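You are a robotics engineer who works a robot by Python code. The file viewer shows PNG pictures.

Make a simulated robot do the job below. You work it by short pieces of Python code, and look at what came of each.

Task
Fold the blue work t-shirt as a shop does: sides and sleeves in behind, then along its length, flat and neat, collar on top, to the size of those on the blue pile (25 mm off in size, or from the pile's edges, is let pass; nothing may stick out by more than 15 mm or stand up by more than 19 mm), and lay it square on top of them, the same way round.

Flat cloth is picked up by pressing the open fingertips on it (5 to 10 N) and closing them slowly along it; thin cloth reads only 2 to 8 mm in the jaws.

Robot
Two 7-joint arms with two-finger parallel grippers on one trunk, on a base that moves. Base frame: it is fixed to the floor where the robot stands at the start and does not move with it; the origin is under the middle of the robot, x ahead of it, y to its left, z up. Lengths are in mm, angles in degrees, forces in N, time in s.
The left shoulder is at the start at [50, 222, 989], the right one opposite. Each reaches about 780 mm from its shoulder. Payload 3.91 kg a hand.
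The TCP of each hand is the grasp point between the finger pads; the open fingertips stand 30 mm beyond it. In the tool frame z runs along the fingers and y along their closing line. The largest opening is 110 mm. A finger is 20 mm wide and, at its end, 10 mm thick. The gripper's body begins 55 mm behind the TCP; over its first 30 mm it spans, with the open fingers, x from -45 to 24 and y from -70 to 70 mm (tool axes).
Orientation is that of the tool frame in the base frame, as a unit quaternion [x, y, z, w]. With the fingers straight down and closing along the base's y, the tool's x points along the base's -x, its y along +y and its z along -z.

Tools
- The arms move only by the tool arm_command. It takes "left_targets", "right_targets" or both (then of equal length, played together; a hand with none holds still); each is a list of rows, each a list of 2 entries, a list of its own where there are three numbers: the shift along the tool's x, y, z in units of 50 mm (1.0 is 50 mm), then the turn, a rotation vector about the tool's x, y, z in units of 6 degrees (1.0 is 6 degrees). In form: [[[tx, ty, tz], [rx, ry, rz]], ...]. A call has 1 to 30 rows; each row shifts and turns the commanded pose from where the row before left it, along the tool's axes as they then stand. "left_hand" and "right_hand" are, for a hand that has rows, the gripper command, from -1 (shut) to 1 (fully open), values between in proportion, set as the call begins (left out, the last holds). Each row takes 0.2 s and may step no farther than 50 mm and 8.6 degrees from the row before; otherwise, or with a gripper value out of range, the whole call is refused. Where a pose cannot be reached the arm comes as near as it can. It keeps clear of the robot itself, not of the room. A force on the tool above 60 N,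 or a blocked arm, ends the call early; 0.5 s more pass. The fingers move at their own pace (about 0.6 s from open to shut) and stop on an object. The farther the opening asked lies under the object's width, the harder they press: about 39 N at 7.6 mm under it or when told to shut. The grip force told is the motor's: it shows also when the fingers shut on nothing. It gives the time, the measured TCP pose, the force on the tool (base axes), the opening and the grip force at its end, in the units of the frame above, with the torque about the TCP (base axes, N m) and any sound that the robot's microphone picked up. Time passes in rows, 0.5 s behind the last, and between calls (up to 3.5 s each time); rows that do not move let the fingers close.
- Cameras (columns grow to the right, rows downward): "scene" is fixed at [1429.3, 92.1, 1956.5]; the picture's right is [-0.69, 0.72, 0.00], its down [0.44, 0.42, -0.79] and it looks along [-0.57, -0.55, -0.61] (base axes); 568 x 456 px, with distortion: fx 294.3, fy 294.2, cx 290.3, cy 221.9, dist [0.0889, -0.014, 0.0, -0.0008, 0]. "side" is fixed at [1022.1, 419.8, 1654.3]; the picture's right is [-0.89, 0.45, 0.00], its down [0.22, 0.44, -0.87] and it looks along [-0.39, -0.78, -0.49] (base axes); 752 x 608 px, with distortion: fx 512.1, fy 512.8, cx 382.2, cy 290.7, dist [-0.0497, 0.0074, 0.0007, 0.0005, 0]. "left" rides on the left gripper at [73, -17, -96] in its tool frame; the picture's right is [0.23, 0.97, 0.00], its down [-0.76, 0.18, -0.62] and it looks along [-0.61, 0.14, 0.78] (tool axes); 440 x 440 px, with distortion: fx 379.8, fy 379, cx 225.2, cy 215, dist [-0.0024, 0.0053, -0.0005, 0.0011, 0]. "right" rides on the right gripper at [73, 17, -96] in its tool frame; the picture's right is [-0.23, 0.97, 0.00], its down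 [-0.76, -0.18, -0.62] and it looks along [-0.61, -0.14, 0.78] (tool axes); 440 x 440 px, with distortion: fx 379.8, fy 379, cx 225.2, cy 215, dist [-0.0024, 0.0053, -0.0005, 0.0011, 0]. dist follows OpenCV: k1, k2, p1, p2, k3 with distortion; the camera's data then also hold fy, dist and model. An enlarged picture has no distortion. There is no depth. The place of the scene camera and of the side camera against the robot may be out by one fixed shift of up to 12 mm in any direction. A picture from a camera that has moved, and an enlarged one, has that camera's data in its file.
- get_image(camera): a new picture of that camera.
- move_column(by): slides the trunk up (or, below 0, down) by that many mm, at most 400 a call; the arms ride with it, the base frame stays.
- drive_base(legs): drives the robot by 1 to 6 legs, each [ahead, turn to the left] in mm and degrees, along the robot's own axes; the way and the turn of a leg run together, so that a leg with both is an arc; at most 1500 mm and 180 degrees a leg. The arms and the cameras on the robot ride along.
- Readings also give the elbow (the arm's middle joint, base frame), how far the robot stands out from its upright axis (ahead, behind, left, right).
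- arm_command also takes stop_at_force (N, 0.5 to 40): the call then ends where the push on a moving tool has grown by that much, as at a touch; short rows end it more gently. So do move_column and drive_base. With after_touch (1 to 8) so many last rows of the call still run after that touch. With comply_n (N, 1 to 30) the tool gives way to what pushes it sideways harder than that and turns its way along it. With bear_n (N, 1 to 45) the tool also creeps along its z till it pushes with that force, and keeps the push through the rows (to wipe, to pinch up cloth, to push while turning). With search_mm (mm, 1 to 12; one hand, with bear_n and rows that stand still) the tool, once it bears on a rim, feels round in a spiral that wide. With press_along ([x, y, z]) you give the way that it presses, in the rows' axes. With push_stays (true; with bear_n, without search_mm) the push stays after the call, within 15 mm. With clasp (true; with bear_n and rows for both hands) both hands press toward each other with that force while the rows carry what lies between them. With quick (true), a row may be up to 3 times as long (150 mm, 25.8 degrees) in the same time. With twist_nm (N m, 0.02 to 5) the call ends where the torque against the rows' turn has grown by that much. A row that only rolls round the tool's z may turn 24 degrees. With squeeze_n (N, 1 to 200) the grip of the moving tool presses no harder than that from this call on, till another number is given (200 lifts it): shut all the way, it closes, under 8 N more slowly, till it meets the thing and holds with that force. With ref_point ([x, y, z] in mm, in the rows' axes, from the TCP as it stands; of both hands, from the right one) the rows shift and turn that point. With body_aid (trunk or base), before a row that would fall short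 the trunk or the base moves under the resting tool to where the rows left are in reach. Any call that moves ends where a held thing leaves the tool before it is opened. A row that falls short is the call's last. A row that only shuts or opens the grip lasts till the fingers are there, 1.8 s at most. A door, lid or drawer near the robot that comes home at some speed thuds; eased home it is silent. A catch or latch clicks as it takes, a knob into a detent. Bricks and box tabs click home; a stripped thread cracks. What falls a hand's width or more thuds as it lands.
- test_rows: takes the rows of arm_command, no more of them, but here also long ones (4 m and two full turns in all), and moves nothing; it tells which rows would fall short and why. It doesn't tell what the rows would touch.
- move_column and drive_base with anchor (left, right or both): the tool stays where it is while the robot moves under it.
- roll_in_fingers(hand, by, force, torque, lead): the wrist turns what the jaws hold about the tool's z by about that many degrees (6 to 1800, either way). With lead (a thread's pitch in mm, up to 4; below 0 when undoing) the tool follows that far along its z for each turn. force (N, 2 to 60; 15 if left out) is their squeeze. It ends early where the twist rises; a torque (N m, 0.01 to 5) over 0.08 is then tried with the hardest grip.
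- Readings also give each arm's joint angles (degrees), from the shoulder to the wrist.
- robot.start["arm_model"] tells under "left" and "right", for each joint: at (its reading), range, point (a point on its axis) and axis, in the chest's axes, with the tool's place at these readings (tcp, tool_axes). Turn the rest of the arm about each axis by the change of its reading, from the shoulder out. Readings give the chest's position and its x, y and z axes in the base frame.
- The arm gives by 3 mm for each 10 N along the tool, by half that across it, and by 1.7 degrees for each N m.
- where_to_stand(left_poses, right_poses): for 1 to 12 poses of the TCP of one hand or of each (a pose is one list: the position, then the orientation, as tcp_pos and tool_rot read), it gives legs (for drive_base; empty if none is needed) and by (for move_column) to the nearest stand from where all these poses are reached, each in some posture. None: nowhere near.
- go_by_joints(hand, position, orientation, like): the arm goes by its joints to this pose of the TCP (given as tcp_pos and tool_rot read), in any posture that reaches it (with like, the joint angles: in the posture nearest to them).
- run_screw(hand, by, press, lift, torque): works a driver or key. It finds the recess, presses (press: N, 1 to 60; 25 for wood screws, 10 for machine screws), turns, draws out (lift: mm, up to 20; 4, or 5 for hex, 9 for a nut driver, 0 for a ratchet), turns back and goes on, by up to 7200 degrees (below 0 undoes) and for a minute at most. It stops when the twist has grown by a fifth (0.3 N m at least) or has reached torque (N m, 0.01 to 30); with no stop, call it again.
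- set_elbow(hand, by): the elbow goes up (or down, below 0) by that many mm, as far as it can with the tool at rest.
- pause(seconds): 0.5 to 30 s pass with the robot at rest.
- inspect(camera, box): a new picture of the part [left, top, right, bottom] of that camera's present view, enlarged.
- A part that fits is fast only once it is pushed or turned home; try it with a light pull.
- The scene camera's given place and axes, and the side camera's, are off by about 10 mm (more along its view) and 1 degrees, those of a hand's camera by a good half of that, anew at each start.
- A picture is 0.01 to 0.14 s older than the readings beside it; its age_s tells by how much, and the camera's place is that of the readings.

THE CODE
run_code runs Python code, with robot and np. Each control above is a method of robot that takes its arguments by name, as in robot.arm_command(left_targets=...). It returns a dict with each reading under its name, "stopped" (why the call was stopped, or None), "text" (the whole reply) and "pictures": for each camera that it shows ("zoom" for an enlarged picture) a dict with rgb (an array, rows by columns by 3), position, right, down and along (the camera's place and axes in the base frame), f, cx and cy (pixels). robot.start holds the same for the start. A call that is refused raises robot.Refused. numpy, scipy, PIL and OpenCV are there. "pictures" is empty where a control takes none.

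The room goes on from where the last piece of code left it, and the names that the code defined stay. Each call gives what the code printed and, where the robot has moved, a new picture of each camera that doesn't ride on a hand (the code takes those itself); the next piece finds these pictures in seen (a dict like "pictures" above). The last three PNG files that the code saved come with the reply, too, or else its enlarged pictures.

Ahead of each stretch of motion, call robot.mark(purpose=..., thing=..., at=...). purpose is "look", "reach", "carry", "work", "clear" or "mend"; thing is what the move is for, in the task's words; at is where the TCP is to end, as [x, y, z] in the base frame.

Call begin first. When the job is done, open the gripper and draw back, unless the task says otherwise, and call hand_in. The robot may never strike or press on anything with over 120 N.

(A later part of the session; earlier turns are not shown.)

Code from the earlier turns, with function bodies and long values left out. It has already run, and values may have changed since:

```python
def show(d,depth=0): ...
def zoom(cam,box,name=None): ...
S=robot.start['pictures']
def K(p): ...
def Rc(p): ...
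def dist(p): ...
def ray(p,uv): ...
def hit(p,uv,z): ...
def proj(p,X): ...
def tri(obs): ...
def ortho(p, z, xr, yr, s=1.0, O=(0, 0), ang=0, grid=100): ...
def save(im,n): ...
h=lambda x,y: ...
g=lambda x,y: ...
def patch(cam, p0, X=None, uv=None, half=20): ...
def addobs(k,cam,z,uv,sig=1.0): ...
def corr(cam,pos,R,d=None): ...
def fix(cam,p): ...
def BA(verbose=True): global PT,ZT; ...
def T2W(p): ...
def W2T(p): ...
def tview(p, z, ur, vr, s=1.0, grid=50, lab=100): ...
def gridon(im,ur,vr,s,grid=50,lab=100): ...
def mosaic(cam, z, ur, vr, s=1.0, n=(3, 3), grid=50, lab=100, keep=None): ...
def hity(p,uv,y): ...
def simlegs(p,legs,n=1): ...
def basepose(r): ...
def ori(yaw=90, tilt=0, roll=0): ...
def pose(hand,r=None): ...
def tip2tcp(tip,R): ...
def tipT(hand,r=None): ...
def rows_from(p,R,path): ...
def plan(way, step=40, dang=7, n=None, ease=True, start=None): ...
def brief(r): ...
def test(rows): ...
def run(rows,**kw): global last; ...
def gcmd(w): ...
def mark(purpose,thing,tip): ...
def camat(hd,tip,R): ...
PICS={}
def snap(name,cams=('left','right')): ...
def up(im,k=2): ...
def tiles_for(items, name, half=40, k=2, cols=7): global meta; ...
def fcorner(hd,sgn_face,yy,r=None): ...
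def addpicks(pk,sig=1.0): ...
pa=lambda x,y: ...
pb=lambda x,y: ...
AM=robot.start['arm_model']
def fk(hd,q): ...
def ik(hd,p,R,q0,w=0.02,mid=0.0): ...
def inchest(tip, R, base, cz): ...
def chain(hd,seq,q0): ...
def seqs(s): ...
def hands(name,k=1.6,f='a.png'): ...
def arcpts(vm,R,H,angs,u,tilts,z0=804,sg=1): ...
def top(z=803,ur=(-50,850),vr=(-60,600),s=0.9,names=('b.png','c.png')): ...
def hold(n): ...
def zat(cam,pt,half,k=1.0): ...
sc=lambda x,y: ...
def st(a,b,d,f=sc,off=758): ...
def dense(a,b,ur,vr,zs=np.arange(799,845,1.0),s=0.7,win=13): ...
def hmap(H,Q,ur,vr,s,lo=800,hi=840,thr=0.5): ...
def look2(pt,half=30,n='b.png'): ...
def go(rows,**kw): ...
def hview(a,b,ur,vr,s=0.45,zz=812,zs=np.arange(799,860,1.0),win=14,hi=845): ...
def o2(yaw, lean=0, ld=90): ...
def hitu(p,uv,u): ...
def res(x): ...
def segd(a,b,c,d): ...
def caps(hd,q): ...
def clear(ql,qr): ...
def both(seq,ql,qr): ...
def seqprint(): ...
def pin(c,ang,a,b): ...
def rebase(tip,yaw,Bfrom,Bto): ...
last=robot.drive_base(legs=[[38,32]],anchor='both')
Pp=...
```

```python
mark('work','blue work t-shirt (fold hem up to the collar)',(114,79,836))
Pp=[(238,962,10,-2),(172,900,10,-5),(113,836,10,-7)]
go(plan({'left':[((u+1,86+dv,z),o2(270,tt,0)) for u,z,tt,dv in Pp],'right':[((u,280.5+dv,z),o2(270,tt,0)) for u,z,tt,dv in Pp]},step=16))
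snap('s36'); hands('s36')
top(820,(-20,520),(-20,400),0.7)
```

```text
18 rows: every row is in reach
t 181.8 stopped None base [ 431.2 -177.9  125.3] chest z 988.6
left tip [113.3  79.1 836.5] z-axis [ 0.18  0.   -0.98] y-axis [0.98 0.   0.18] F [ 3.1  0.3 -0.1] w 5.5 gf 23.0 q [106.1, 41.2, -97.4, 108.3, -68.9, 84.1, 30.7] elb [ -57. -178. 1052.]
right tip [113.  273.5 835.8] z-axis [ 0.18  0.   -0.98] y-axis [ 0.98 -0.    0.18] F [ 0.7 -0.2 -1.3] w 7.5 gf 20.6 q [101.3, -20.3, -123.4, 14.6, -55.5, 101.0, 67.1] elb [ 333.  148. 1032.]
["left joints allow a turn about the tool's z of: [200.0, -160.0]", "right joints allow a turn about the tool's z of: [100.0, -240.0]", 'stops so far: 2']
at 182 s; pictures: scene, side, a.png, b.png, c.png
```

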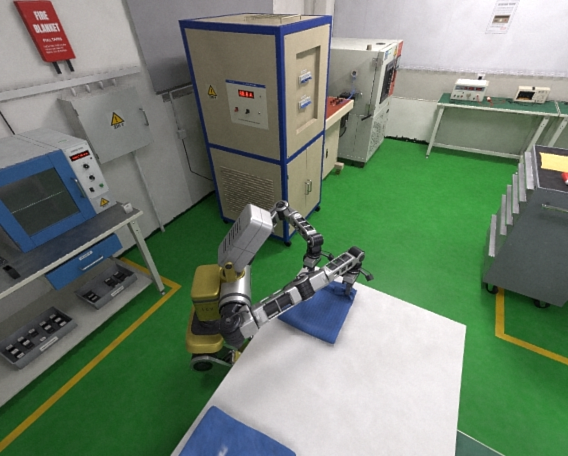

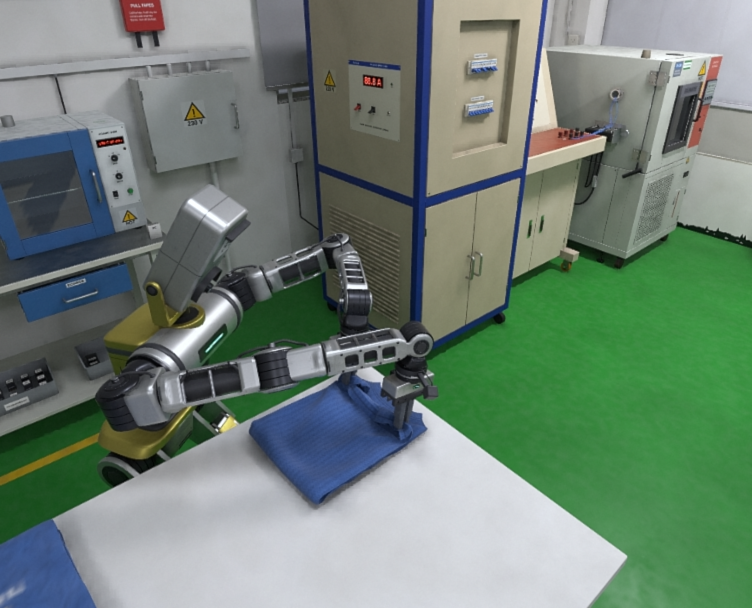

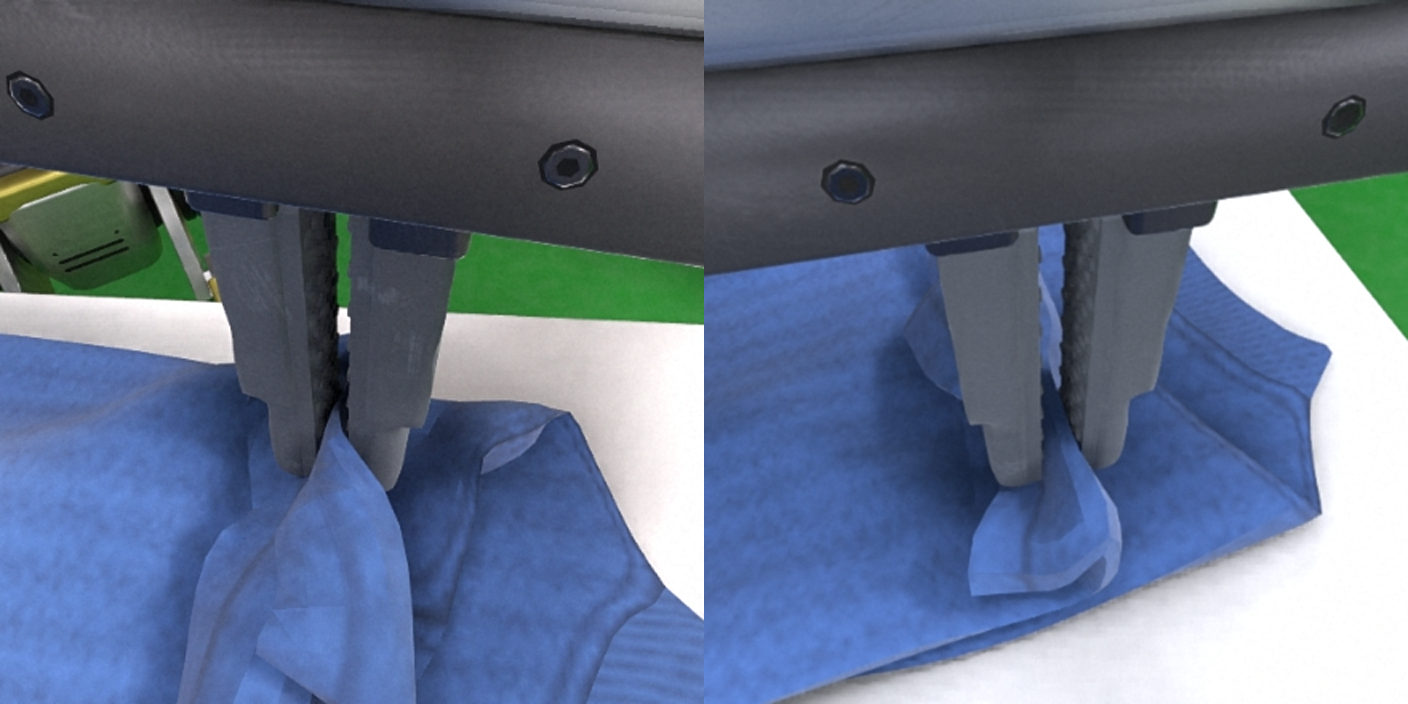

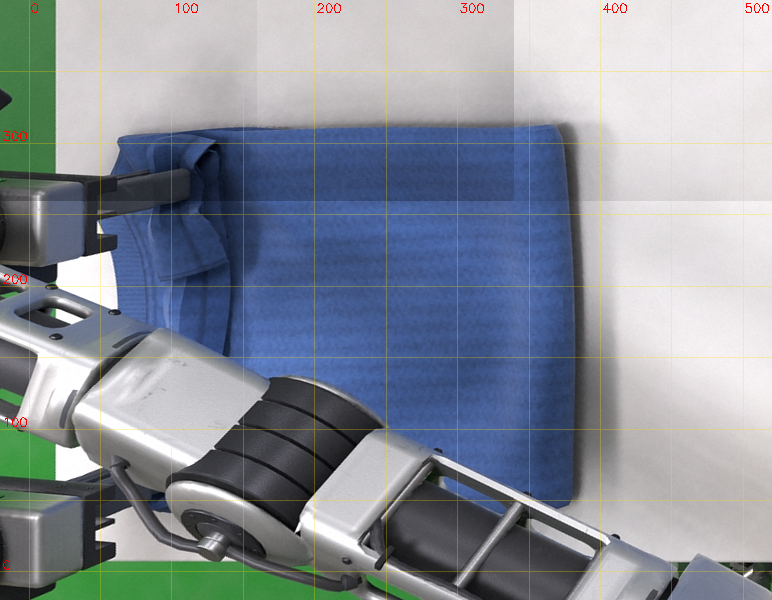

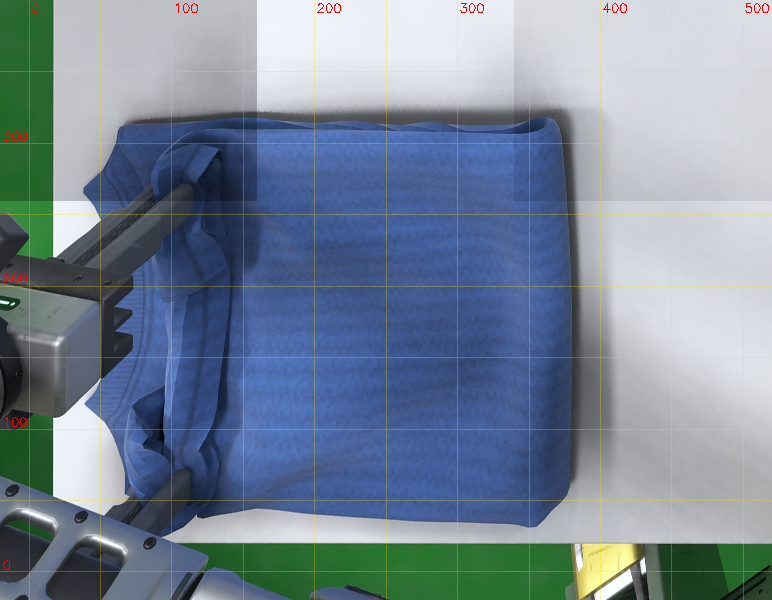

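```python
go(plan({'left':[((105,79,831),o2(270,8,0))],'right':[((112,273.5,831),o2(270,8,0))]},step=5))
mark('clear','blue work t-shirt (let go of the hem, smoothing it)',(30,79,860))
Pp=[(116,838,-2),(116,828,-10),(80,827,-12),(38,826,-15),(26,840,-17),(30,875,-17)]
rows=plan({'left':[((u-4,79,z),o2(270,tt,0)) for u,z,tt in Pp],'right':[((u,273.5,z),o2(270,tt,0)) for u,z,tt in Pp]},step=10,dang=6)
go({k:hold(1)+v for k,v in rows.items()},left_hand=gcmd(64),right_hand=gcmd(64),squeeze_n=200)
snap('s37'); hands('s37')
top(820,(-20,520),(-20,400),0.7)
```

```text
3 rows: every row is in reach
t 182.9 stopped None base [ 431.2 -177.9  125.3] chest z 988.6
left tip [105.7  78.6 831.1] z-axis [ 0.14 -0.   -0.99] y-axis [0.99 0.   0.14] F [ 3.1 -0.6  1.4] w 5.5 gf 23.6 q [106.2, 41.1, -98.3, 108.3, -70.7, 84.6, 30.8] elb [ -57. -177. 1052.]
right tip [112.4 273.4 831.2] z-axis [ 0.14  0.   -0.99] y-axis [0.99 0.   0.14] F [-0.1  0.1  0. ] w 7.5 gf 20.7 q [104.7, -14.4, -121.9, 27.9, -54.6, 94.7, 72.1] elb [ 352.  170. 1050.]
["left joints allow a turn about the tool's z of: [200.0, -160.0]", "right joints allow a turn about the tool's z of: [100.0, -240.0]", 'stops so far: 2']
20 rows: every row is in reach
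t 192.4 stopped None base [ 431.2 -177.9  125.3] chest z 988.9
left tip [ 26.4  79.9 874.3] z-axis [-0.3   0.   -0.96] y-axis [ 0.96 -0.01 -0.3 ] F [ 0.2 -1.  -0.1] w 64.4 gf 0.1 q [116.7, 38.1, -104.1, 108.1, -84.2, 95.4, 31.0] elb [ -44. -176. 1095.]
right tip [ 30.  273.9 874.7] z-axis [-0.29 -0.   -0.96] y-axis [ 0.96 -0.   -0.29] F [-0.5 -0.8 -0.4] w 63.8 gf 0.1 q [107.9, -10.4, -114.5, 32.6, -52.6, 74.6, 73.9] elb [ 367.  181. 1070.]
["left joints allow a turn about the tool's z of: [200.0, -140.0]", "right joints allow a turn about the tool's z of: [100.0, -250.0]", 'stops so far: 2']
at 192 s; pictures: scene, side, a.png, b.png, c.png
```

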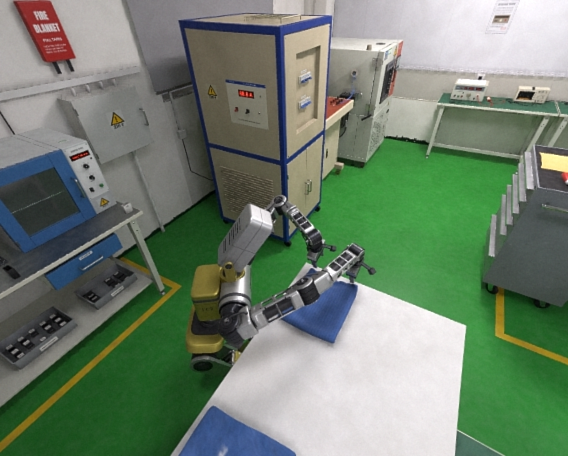

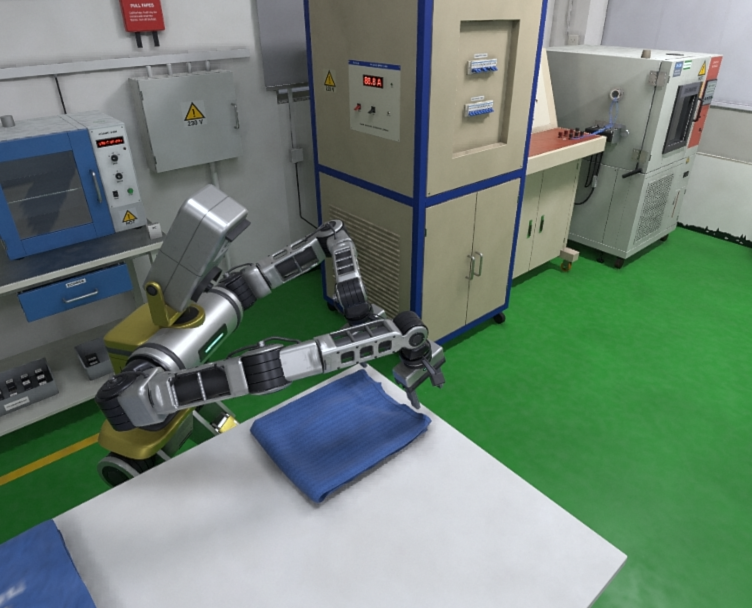

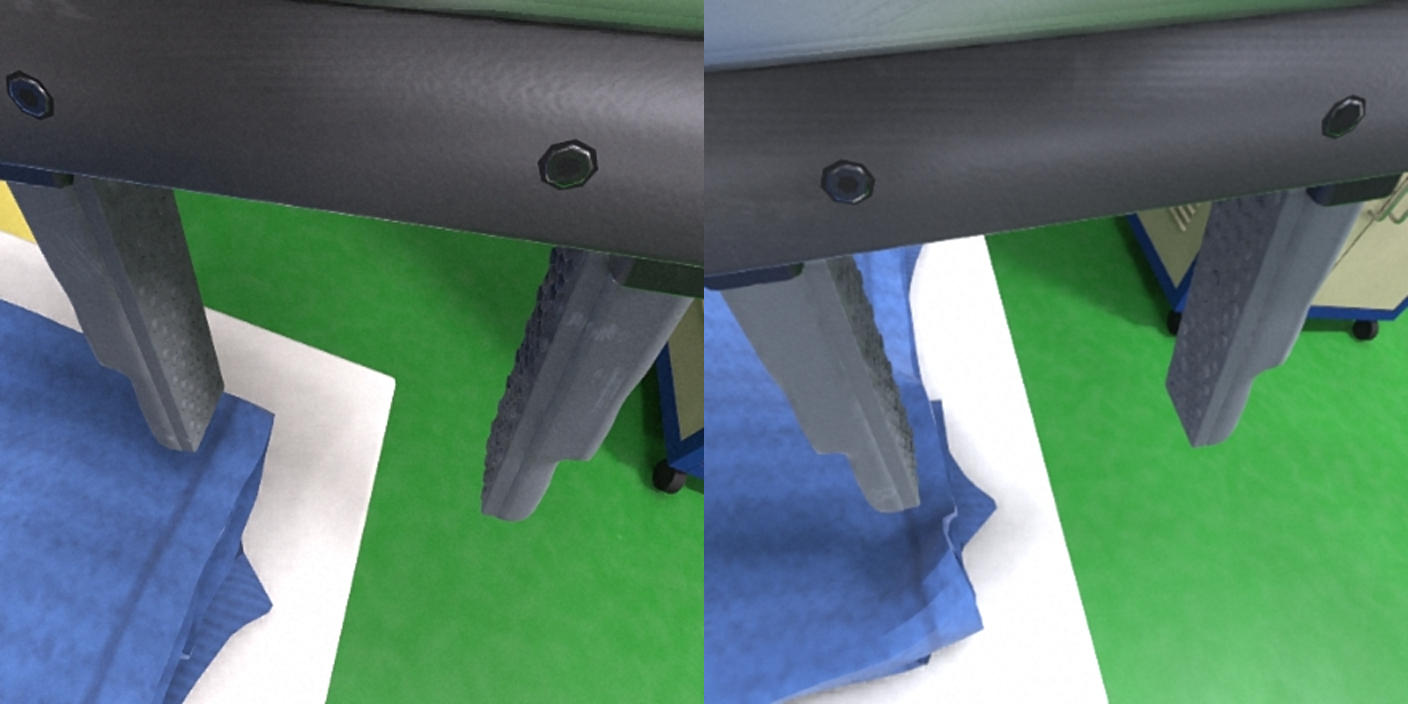

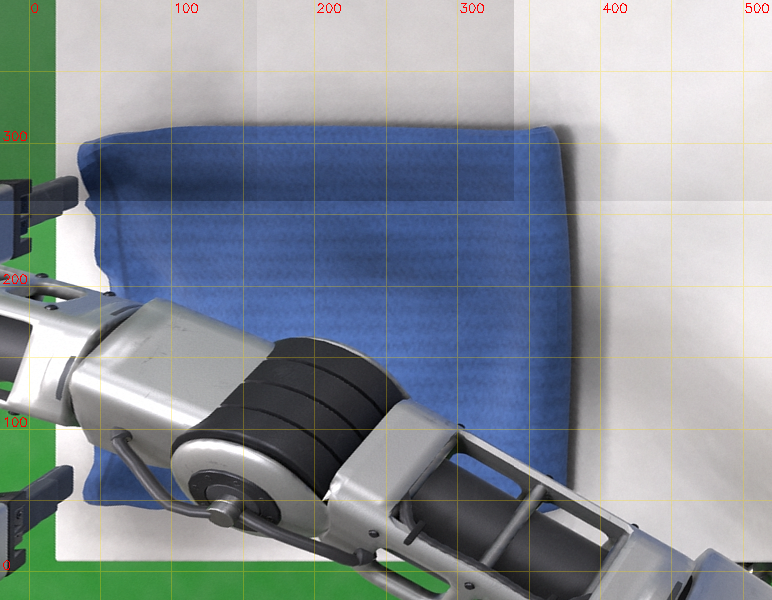

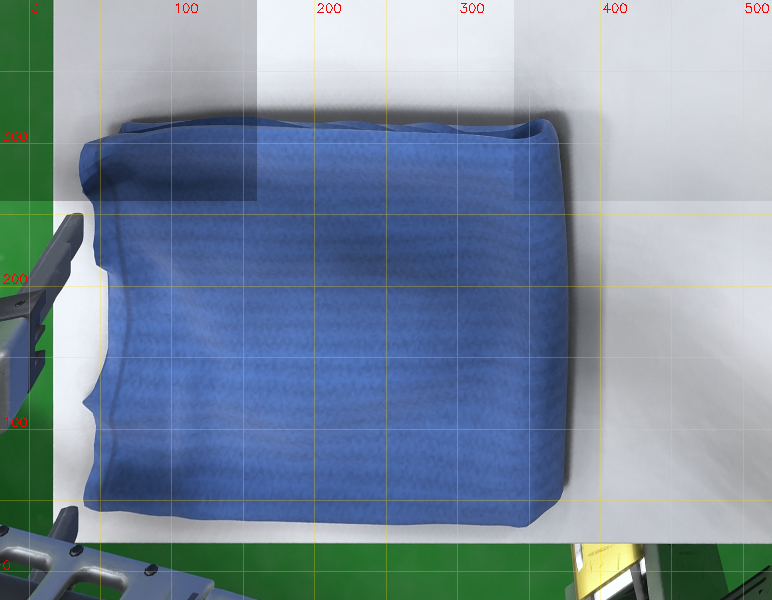

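```python
Lc,Rc_=fix('left',PICS[('s37','left')]),fix('right',PICS[('s37','right')])
rowsim=[np.hstack([tview(p,z,(0,130),vr,0.25,10,50) for p,vr in((Lc,(20,150)),(Rc_,(200,330)))]) for z in(805,818)]
save(np.vstack(rowsim),'a.png')
a,b=look2((190,178,820),36)
save(hview(a,b,(0,400),(20,340),0.66,zz=822,zs=np.arange(799,865,1.0),win=12,hi=850),'c.png')
```

```text
at 192 s; pictures: a.png, b.png, c.png
```

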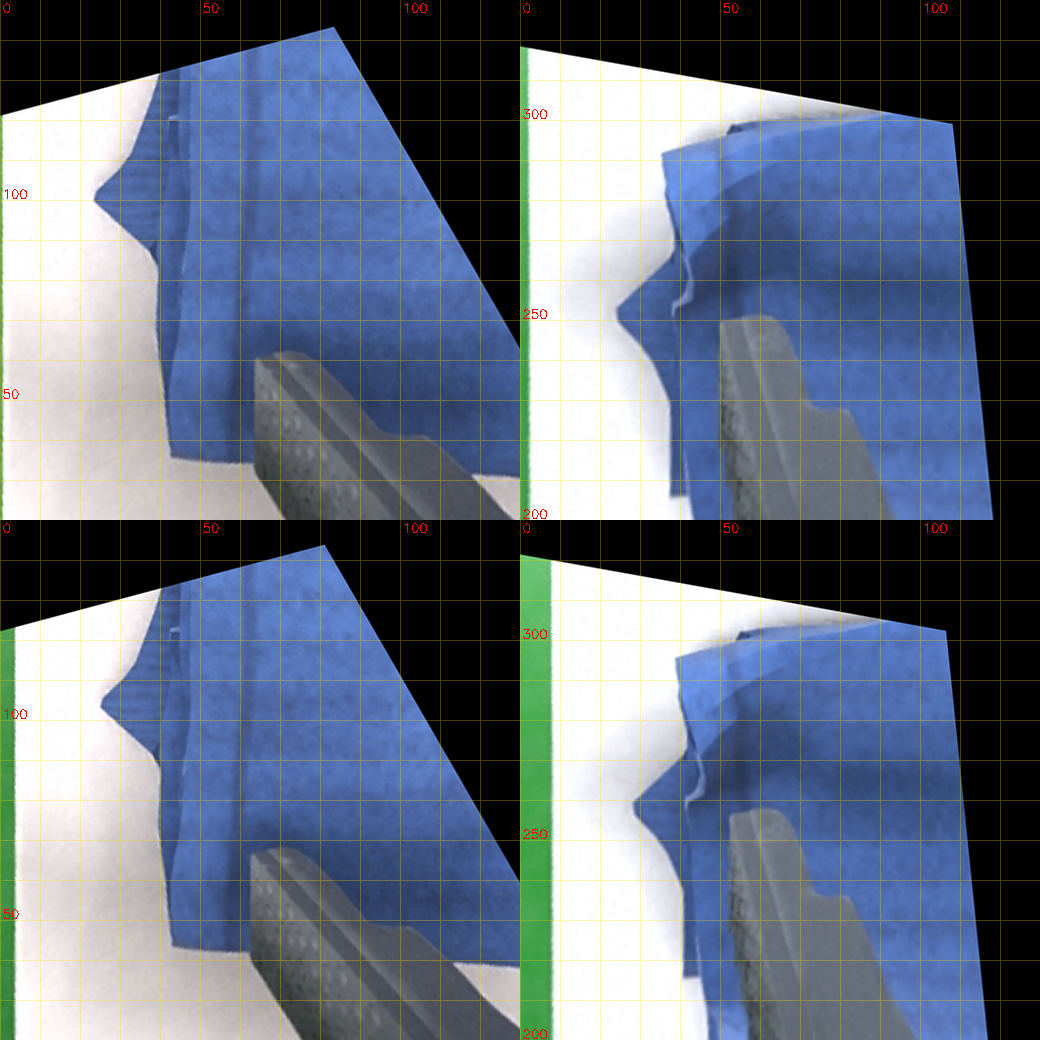

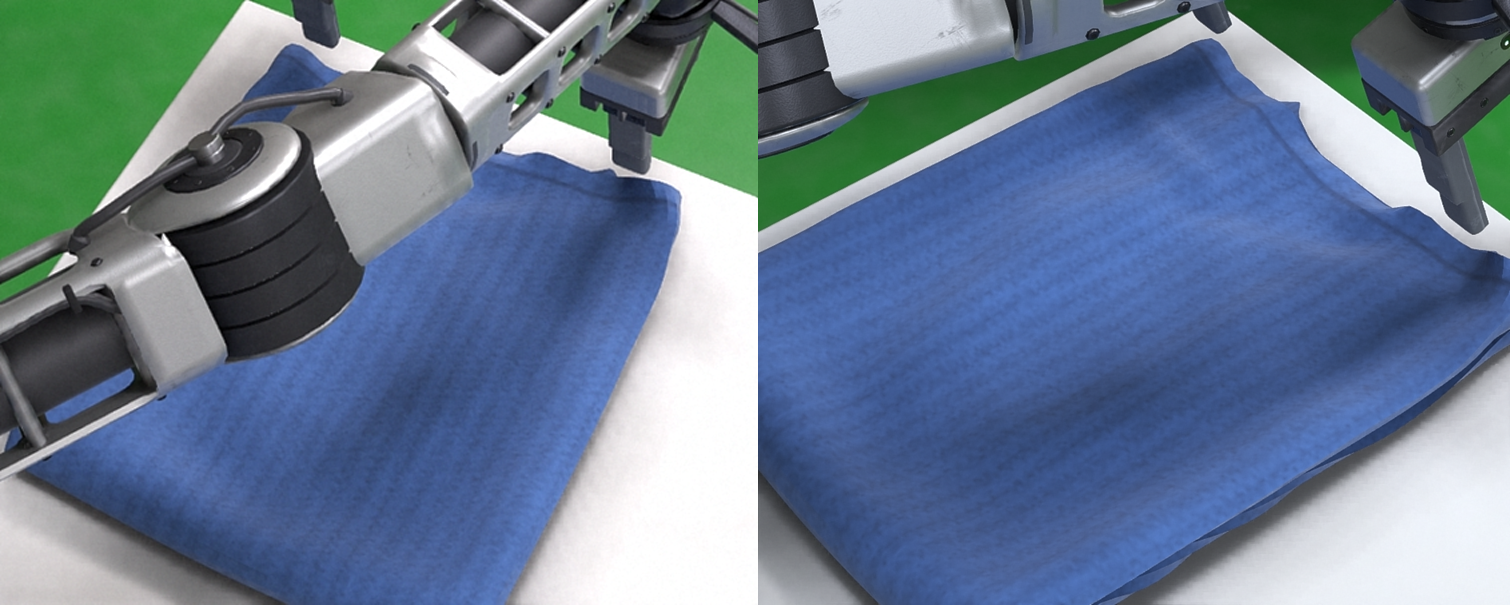

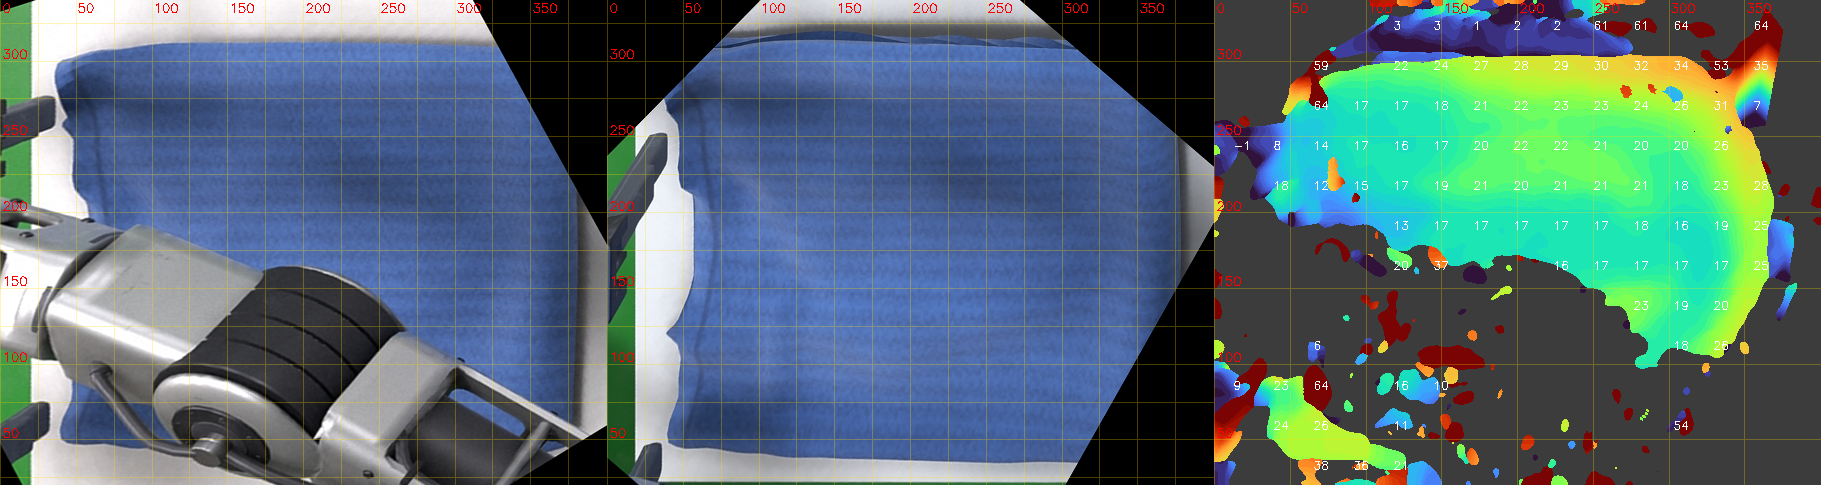

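```python
import inspect as _i
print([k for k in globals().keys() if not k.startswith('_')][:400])
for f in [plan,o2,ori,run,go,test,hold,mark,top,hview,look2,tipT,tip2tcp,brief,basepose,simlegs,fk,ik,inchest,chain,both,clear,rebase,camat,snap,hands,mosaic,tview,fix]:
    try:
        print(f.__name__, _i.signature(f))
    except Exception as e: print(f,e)
brief(last)
```

```text
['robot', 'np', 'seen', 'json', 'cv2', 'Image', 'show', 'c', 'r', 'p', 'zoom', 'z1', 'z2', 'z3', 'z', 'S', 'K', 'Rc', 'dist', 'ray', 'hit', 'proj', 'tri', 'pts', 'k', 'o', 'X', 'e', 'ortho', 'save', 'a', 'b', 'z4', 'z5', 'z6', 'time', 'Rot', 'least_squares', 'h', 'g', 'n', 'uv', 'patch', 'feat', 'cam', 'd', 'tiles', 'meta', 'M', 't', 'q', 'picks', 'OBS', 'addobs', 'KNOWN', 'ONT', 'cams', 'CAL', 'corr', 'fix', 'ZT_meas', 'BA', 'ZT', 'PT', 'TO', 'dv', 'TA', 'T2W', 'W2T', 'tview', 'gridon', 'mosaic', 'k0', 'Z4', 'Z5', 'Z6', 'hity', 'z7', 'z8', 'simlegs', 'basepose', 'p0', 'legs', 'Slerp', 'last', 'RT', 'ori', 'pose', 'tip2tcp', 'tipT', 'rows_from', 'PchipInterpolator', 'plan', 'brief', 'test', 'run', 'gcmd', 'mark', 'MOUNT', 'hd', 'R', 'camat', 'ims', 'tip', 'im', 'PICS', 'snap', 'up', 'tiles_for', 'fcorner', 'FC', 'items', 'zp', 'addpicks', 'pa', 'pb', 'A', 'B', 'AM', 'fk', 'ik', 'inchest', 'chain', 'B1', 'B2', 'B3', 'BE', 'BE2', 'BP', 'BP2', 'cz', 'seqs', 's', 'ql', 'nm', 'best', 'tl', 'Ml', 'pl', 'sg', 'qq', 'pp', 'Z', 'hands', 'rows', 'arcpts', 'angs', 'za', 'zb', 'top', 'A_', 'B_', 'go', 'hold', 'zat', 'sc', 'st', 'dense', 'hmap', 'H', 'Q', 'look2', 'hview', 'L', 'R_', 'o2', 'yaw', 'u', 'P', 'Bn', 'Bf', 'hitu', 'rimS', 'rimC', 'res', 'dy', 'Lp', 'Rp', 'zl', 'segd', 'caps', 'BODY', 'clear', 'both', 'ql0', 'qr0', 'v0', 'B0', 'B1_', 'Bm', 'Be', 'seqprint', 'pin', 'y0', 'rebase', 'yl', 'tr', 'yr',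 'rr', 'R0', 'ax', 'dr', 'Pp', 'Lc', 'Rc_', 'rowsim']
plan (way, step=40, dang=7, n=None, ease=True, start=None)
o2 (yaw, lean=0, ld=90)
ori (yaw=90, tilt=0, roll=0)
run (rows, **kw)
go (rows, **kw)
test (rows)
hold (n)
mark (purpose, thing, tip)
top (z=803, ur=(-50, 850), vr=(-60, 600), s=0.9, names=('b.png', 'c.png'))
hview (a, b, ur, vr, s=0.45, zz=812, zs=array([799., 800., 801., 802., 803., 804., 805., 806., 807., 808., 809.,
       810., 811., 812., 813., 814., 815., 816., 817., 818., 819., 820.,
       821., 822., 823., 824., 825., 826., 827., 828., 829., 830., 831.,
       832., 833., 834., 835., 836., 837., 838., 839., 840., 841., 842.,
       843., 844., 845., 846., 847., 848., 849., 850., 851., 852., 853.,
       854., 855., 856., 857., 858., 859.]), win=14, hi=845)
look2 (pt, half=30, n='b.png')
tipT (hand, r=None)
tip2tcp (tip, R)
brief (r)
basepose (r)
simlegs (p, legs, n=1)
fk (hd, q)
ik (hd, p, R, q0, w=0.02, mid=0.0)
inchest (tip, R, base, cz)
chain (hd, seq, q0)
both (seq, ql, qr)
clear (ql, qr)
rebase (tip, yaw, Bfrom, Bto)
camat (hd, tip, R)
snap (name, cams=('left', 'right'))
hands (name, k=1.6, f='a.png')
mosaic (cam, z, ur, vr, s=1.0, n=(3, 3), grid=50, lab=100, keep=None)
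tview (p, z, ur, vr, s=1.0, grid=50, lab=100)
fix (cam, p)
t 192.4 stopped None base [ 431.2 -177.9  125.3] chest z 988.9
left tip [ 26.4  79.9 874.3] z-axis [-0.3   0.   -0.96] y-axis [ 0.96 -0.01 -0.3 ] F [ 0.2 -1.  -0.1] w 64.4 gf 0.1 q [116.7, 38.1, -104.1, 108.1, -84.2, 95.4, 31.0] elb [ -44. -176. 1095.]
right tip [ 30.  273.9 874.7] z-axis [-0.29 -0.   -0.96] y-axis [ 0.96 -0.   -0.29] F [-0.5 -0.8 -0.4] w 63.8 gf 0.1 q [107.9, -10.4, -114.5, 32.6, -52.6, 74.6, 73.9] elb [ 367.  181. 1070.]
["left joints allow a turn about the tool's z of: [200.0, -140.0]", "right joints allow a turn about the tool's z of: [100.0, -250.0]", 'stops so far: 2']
at 192 s; pictures: none, as the robot has not moved
```

```python
top(z=815,ur=(-60,600),vr=(-60,420),s=0.7)
```

```text
at 192 s; pictures: b.png, c.png
```

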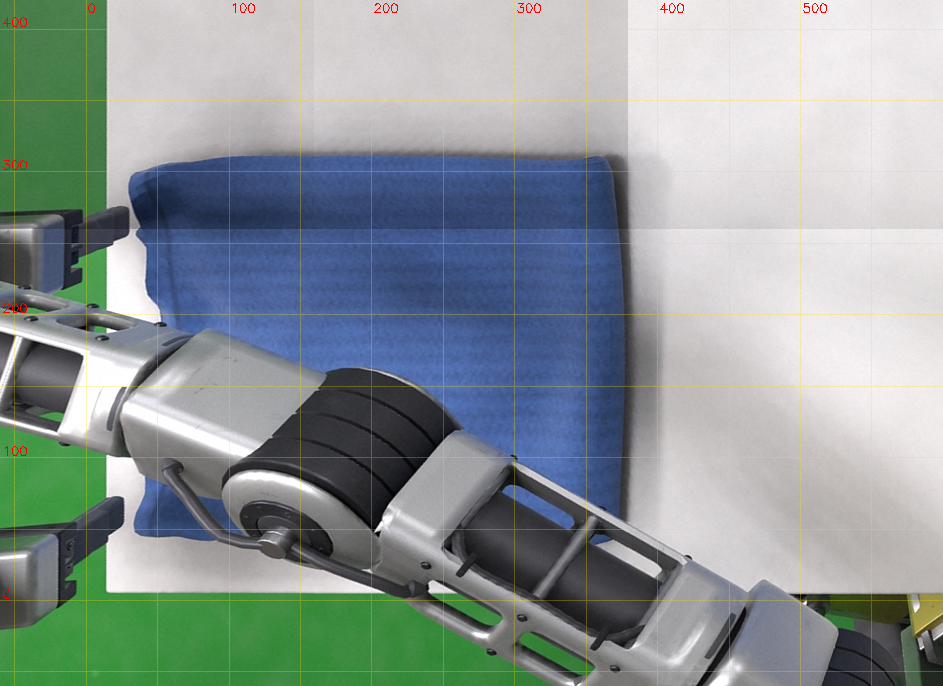

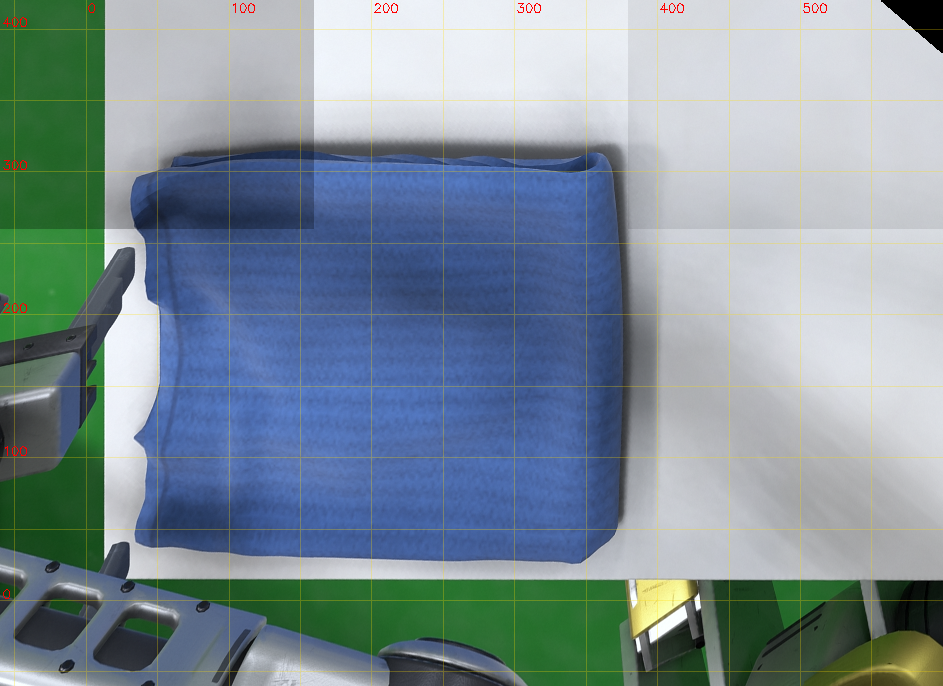

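```python
print(AM['left']['range'],AM['right']['range'])
print([l for l in last['text'].split('\n') if l.startswith(('stands out','trunk'))])
ql0=np.array(last['left_joint angles']);qr0=np.array(last['right_joint angles'])
def pk(C,th,a,b,z): 
    c,s=np.cos(np.radians(th)),np.sin(np.radians(th)); return (C[0]+a*c-b*s,C[1]+a*s+b*c,z)
def rotseq(B,cu,pl,pr,yl,yr,cz=988):
    path=[((200,177),0),((200+(cu-200)*.35,205),22),((200+(cu-200)*.65,215),45),((200+(cu-200)*.88,205),68),((cu,170),90),((cu,109),90)]
    seq=[]
    for f in (0.33,0.66):
        seq.append(('in',(np.array((26,80,874))*(1-f)+f*np.array(pk((200,177),0,*pl,874)),ori(270+(yl-270)*f)),(np.array((30,274,874))*(1-f)+f*np.array(pk((200,177),0,*pr,874)),ori(270+(yr-270)*f)),B,cz))
    for C,th in path: seq.append((f'{th}',(pk(C,th,*pl,815),ori(yl+th)),(pk(C,th,*pr,815),ori(yr+th)),B,cz))
    return seq
B0=basepose(last)
for legs in ([],[[-80,-10]],[[-120,-15]]):
    B=simlegs(B0,legs)[-1] if legs else B0
    for cu in (300,380):
        print('stand',B,'cu',cu)
        both(rotseq(B,cu,(-80,0),(100,0),180,180),ql0,qr0)
```

```text
[[-66.0, 170.0], [-23.0, 147.0], [-147.0, 147.0], [2.0, 144.0], [-164.0, 164.0], [-115.0, 115.0], [-172.0, 172.0]] [[-66.0, 170.0], [-23.0, 147.0], [-147.0, 147.0], [2.0, 144.0], [-164.0, 164.0], [-115.0, 115.0], [-172.0, 172.0]]
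['trunk travel left (down, up): [-231.0, 252.0]', 'stands out: [650.0, 290.0, 460.0, 290.0]']
stand [np.float64(431.1544242672484), np.float64(-177.9458447078262), np.float64(125.29223591195463)] cu 300
in         [ 116   34 -105   95  -69   88   -7] 0.0 [ 112   -1 -110   55  -60   88  116] 0.0 clear (2, 185)
in         [ 116   26 -106   90  -67   86  -35] 0.0 [ 128   13 -121   89  -51   74  154] 0.0 clear (-2, 198)
0          [ 107   18 -105   86  -73   82  -61] 0.0 [ 147    9 -147  114  -32   47  172] 8.2 clear (33, 173)
22         [ 108   15 -104   89  -72   81  -33] 0.0 [ 129   36 -128  112  -65   68  164] 0.0 clear (39, 196)
45         [ 109   12 -104   95  -72   80   -1] 0.0 [ 114   44 -112  105  -75   81  137] 0.0 clear (39, 194)
68         [ 111    8 -102  102  -71   78   32] 0.0 [ 109   43 -107  101  -77   84  112] 0.0 clear (39, 160)
90         [ 113    6 -100  110  -70   75   65] 0.0 [ 108   39 -105  102  -77   84   96] 0.0 clear (39, 113)
90         [115  10 -98 124 -71  74  74] 0.0 [ 110   36 -104  112  -76   82  108] 0.0 clear (39, 66)
stand [np.float64(431.1544242672484), np.float64(-177.9458447078262), np.float64(125.29223591195463)] cu 380
in         [ 116   34 -105   95  -69   88   -7] 0.0 [ 112   -1 -110   55  -60   88  116] 0.0 clear (2, 185)
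in         [ 116   26 -106   90  -67   86  -35] 0.0 [ 128   13 -121   89  -51   74  154] 0.0 clear (-2, 198)
0          [ 107   18 -105   86  -73   82  -61] 0.0 [ 147    9 -147  114  -32   47  172] 8.2 clear (33, 173)
22         [ 108   12 -104   89  -72   81  -29] 0.0 [ 128   43 -127  116  -68   71  164] 0.0 clear (39, 191)
45         [ 110    5 -102   94  -71   79    5] 0.0 [ 115   55 -111  113  -77   84  135] 0.0 clear (39, 177)
68         [110  -3 -99  98 -71  78  40] 0.0 [ 111   57 -107  112  -79   87  110] 0.0 clear (39, 120)
90         [111  -8 -95 104 -71  78  74] 0.0 [ 111   54 -106  115  -79   86   94] 0.0 clear (39, 69)
90         [113  -5 -93 117 -71  75  84] 0.0 [ 112   53 -105  126  -77   85  106] 0.0 clear (39, 24)
stand (471, -247, np.float64(115.3)) cu 300
in         [ 115   39 -108   83  -71   91  -14] 0.0 [101 -23 -90  15 -83  94  94] 42.2 clear (8, 152)
in         [ 114   31 -108   78  -69   89  -42] 0.0 [ 109   -7 -104   46  -66   92  136] 0.0 clear (-2, 180)
0          [ 105   25 -106   73  -74   85  -69] 0.0 [ 130    2 -137   87  -39   60  167] 0.0 clear (39, 189)
22         [ 106   22 -106   77  -74   84  -41] 0.0 [ 114   17 -118   79  -63   76  146] 0.0 clear (39, 201)
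45         [ 107   20 -105   85  -73   83   -9] 0.0 [ 106   19 -108   69  -71   84  117] 0.0 clear (39, 202)
68         [ 108   18 -104   94  -73   81   25] 0.0 [ 103   16 -106   63  -73   86   91] 0.0 clear (39, 200)
90         [ 110   17 -103  104  -72   79   58] 0.0 [ 104   13 -105   64  -73   85   74] 0.0 clear (39, 190)
90         [ 112   23 -102  119  -73   78   67] 0.0 [ 106   16 -104   80  -73   83   87] 0.0 clear (39, 147)
stand (471, -247, np.float64(115.3)) cu 380
in         [ 115   39 -108   83  -71   91  -14] 0.0 [101 -23 -90  15 -83  94  94] 42.2 clear (8, 152)
in         [ 114   31 -108   78  -69   89  -42] 0.0 [ 109   -7 -104   46  -66   92  136] 0.0 clear (-2, 180)
0          [ 105   25 -106   73  -74   85  -69] 0.0 [ 130    2 -137   87  -39   60  167] 0.0 clear (39, 189)
22         [ 106   19 -105   79  -73   84  -37] 0.0 [ 115   23 -118   85  -65   76  147] 0.0 clear (39, 202)
45         [ 107   14 -105   85  -72   82   -2] 0.0 [ 107   29 -109   80  -73   83  118] 0.0 clear (39, 198)
68         [ 109    8 -103   91  -71   80   32] 0.0 [ 106   30 -106   78  -75   85   93] 0.0 clear (39, 192)
90         [ 111    4 -101   99  -71   78   66] 0.0 [ 106   29 -105   83  -75   85   76] 0.0 clear (39, 167)
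90         [ 113    8 -100  114  -71   76   76] 0.0 [ 108   31 -105   97  -75   83   88] 0.0 clear (39, 113)
stand (487, -284, np.float64(110.3)) cu 300
in         [ 114   41 -109   77  -72   92  -17] 0.0 [101 -23 -90  19 -83  88  93] 80.9 clear (26, 152)
in         [ 113   33 -109   71  -70   91  -46] 0.0 [102 -23 -90  16 -83  97 119] 15.7 clear (7, 152)
0          [ 104   27 -106   66  -75   86  -74] 0.0 [ 117   -1 -125   68  -49   72  164] 0.0 clear (39, 185)
22         [ 105   25 -106   70  -74   85  -45] 0.0 [ 106    5 -111   56  -66   83  135] 0.0 clear (39, 190)
45         [ 106   24 -106   79  -74   84  -13] 0.0 [ 101    2 -106   40  -71   88  102] 0.0 clear (39, 187)
68         [ 107   22 -105   88  -74   82   21] 0.0 [  98   -5 -103   26  -74   91   72] 0.0 clear (39, 181)
90         [ 109   22 -104  100  -73   81   54] 0.0 [  98   -6 -102   32  -75   91   57] 0.0 clear (39, 180)
90         [ 111   28 -103  115  -74   80   63] 0.0 [ 103    3 -103   59  -72   86   74] 0.0 clear (39, 178)
stand (487, -284, np.float64(110.3)) cu 380
in         [ 114   41 -109   77  -72   92  -17] 0.0 [101 -23 -90  19 -83  88  93] 80.9 clear (26, 152)
in         [ 113   33 -109   71  -70   91  -46] 0.0 [102 -23 -90  16 -83  97 119] 15.7 clear (7, 152)
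0          [ 104   27 -106   66  -75   86  -74] 0.0 [ 117   -1 -125   68  -49   72  164] 0.0 clear (39, 185)
22         [ 105   22 -106   72  -74   85  -41] 0.0 [ 107   11 -112   64  -66   82  136] 0.0 clear (39, 195)
45         [ 106   18 -105   80  -73   83   -6] 0.0 [ 103   14 -107   57  -72   86  106] 0.0 clear (39, 198)
68         [ 108   13 -104   87  -72   81   28] 0.0 [ 102   14 -106   54  -73   87   80] 0.0 clear (39, 197)
90         [ 110    9 -103   95  -71   79   62] 0.0 [ 103   15 -105   61  -73   86   64] 0.0 clear (39, 191)
90         [ 112   14 -102  111  -72   77   72] 0.0 [ 106   19 -105   79  -74   84   78] 0.0 clear (39, 157)
at 192 s; pictures: none, as the robot has not moved
```

```python
print(list(PICS.keys())); print(list(S.keys()))
for k,p in list(PICS.items())+[(('S',c),S[c]) for c in ('left','right')]:
    try:
        uv=proj(p,T2W(np.array([890,210,833.])))
        d=(T2W(np.array([890,210,833.]))-np.array(p['position']))@np.array(p['along'])
        uv=np.ravel(uv)
        if d>0 and -50<uv[0]<490 and -50<uv[1]<490: print(k,np.round(uv),round(d))
    except Exception as e: print(k,e)
```

```text
[('s1', 'left'), ('s1', 'right'), ('s2', 'left'), ('s2', 'right'), ('s2z', 'right'), ('s3', 'right'), ('s4', 'left'), ('s4', 'right'), ('s5', 'left'), ('s5', 'right'), ('s6', 'left'), ('s6', 'right'), ('s7', 'left'), ('s7', 'right'), ('s8', 'left'), ('s8', 'right'), ('s9', 'left'), ('s9', 'right'), ('s10', 'left'), ('s10', 'right'), ('s11', 'left'), ('s11', 'right'), ('s12', 'left'), ('s12', 'right'), ('s13', 'left'), ('s13', 'right'), ('s14', 'left'), ('s14', 'right'), ('s15', 'left'), ('s15', 'right'), ('s16', 'left'), ('s16', 'right'), ('s17', 'left'), ('s17', 'right'), ('s18', 'left'), ('s18', 'right'), ('s19', 'left'), ('s19', 'right'), ('s20',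 'left'), ('s20', 'right'), ('s21', 'left'), ('s21', 'right'), ('s22', 'left'), ('s22', 'right'), ('s23', 'left'), ('s23', 'right'), ('s24', 'left'), ('s24', 'right'), ('s25', 'left'), ('s26', 'left'), ('s27', 'left'), ('s28', 'left'), ('s28', 'right'), ('s29', 'left'), ('s29', 'right'), ('s30', 'left'), ('s30', 'right'), ('s31', 'left'), ('s32', 'left'), ('s32', 'right'), ('s33', 'left'), ('s33', 'right'), ('s34', 'left'), ('s34', 'right'), ('s35', 'left'), ('s35', 'right'), ('s36', 'left'), ('s36', 'right'), ('s37', 'left'), ('s37', 'right')]
['scene', 'right', 'left', 'side']
('s1', 'right') [ 96. 300.] 562
('s2', 'right') [206. 187.] 521
('s2z', 'right') [256. 243.] 521
('s3', 'right') [-13. 253.] 281
('s7', 'right') [ 51. 434.] 344
('s8', 'right') [-46. 408.] 258
('s9', 'right') [ 28. 480.] 308
('s15', 'right') [ -0. 345.] 280
('s17', 'right') [ 29. 449.] 266
('s18', 'right') [ 42. 466.] 256
('s19', 'right') [170. 452.] 244
('s20', 'right') [234. 478.] 224
('s21', 'right') [251. 450.] 233
('s22', 'right') [320. 370.] 270
('s23', 'right') [320. 370.] 270
('s24', 'right') [320. 370.] 270
('S', 'left') [  5. 419.] 869
('S', 'right') [315. 470.] 995
at 192 s; pictures: none, as the robot has not moved
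```

```python
p=PICS[('s2','right')]; save(up(p['rgb'][::-1,::-1],2),'a.png')
p=PICS[('s2z','right')]; save(up(p['rgb'][::-1,::-1],2),'b.png')
save(tview(fix('right',PICS[('s2z','right')]),833,(700,1100),(-20,440),0.5),'c.png')
```

```text
at 192 s; pictures: a.png, b.png, c.png
```

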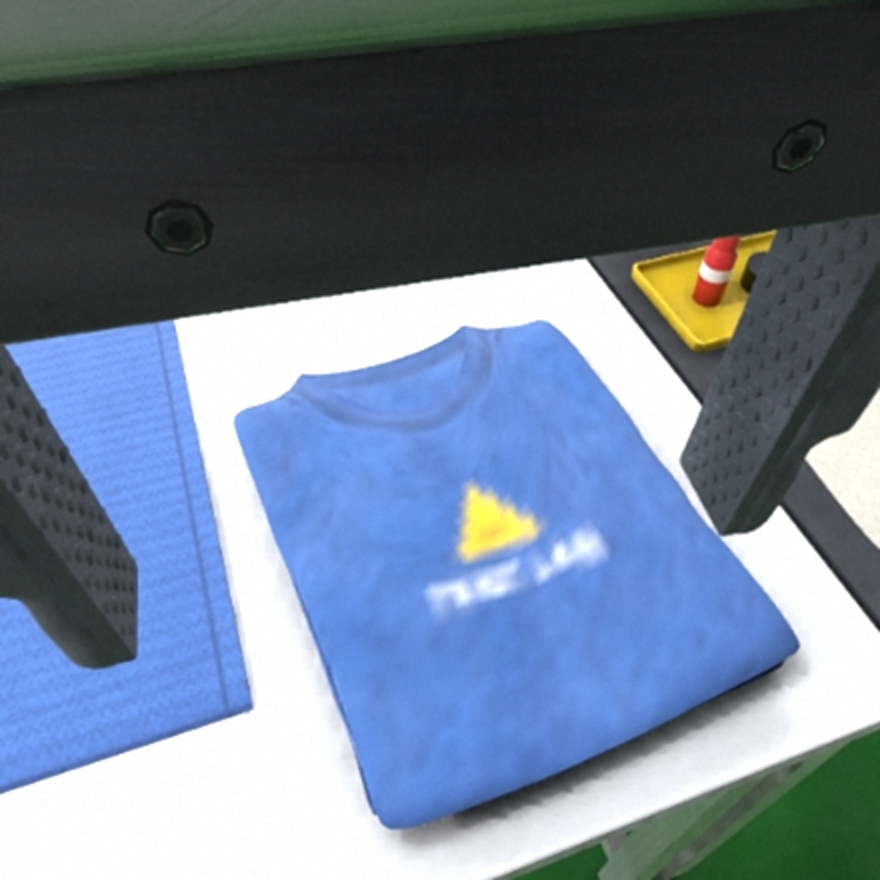

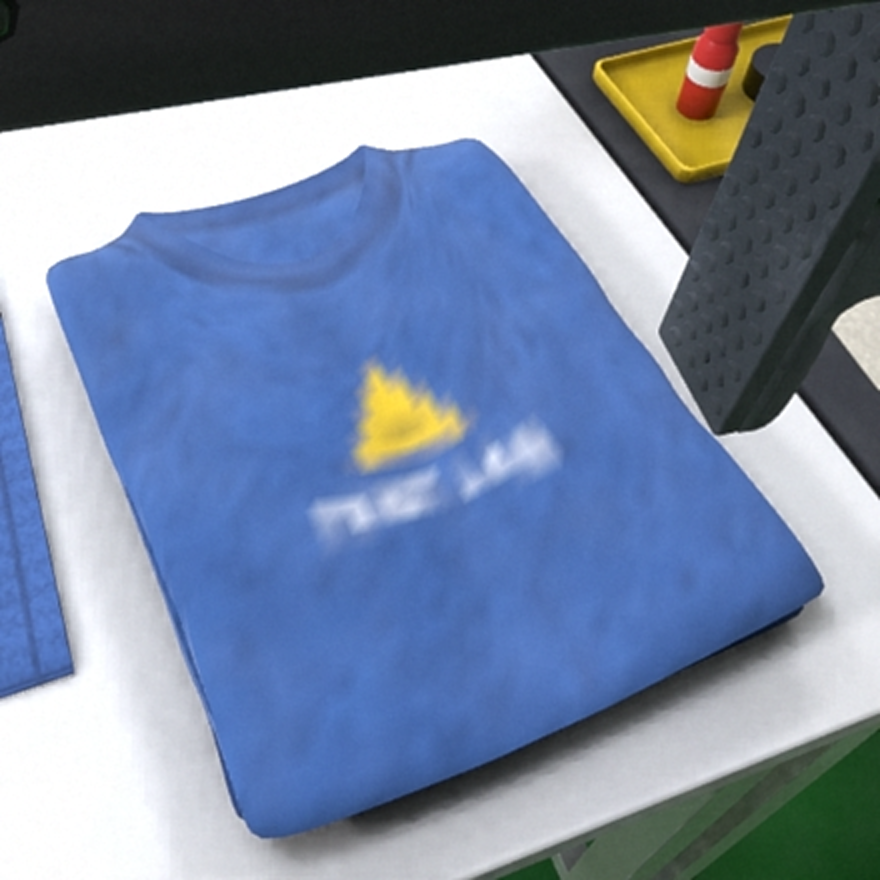

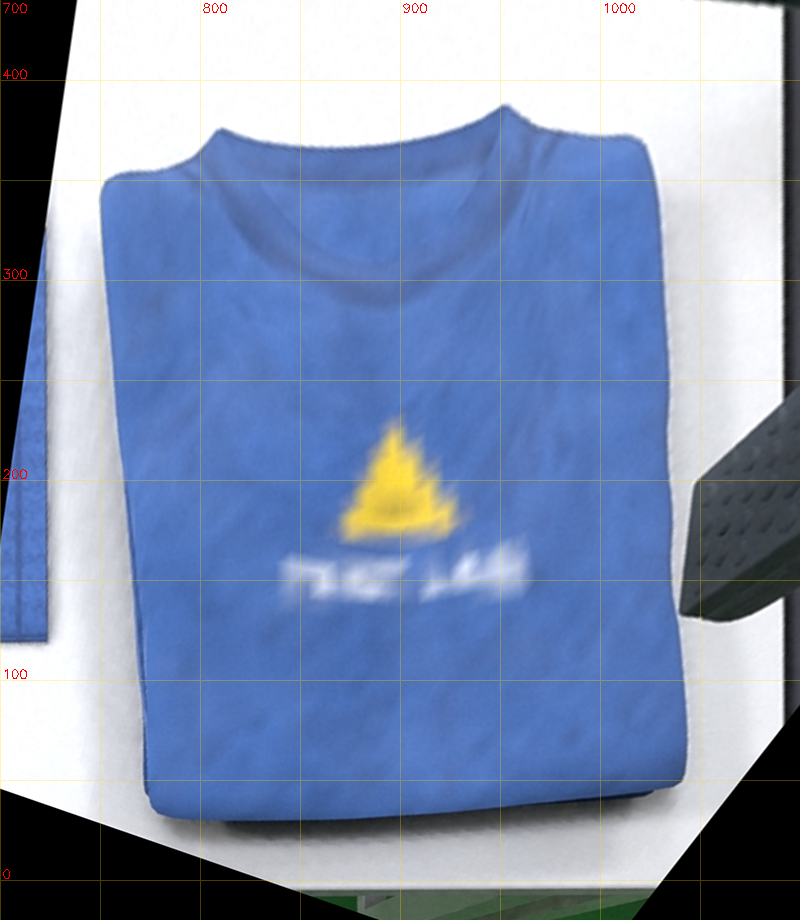

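```python
PL,PR=(-85,0),(100,0); YL,YR=180,198; C0=(200,177)
way={'left':[((50,105,872),ori(250)),((95,155,860),ori(205)),(pk(C0,0,*PL,836),ori(YL)),(pk(C0,0,*PL,826),ori(YL))],
     'right':[((150,262,872),ori(255)),((265,205,860),ori(218)),(pk(C0,0,*PR,836),ori(YR)),(pk(C0,0,*PR,826),ori(YR))]}
rows=plan(way,step=35,dang=7)
t=test(rows)
```

```text
17 rows: every row is in reach
at 192 s; pictures: scene, side
```

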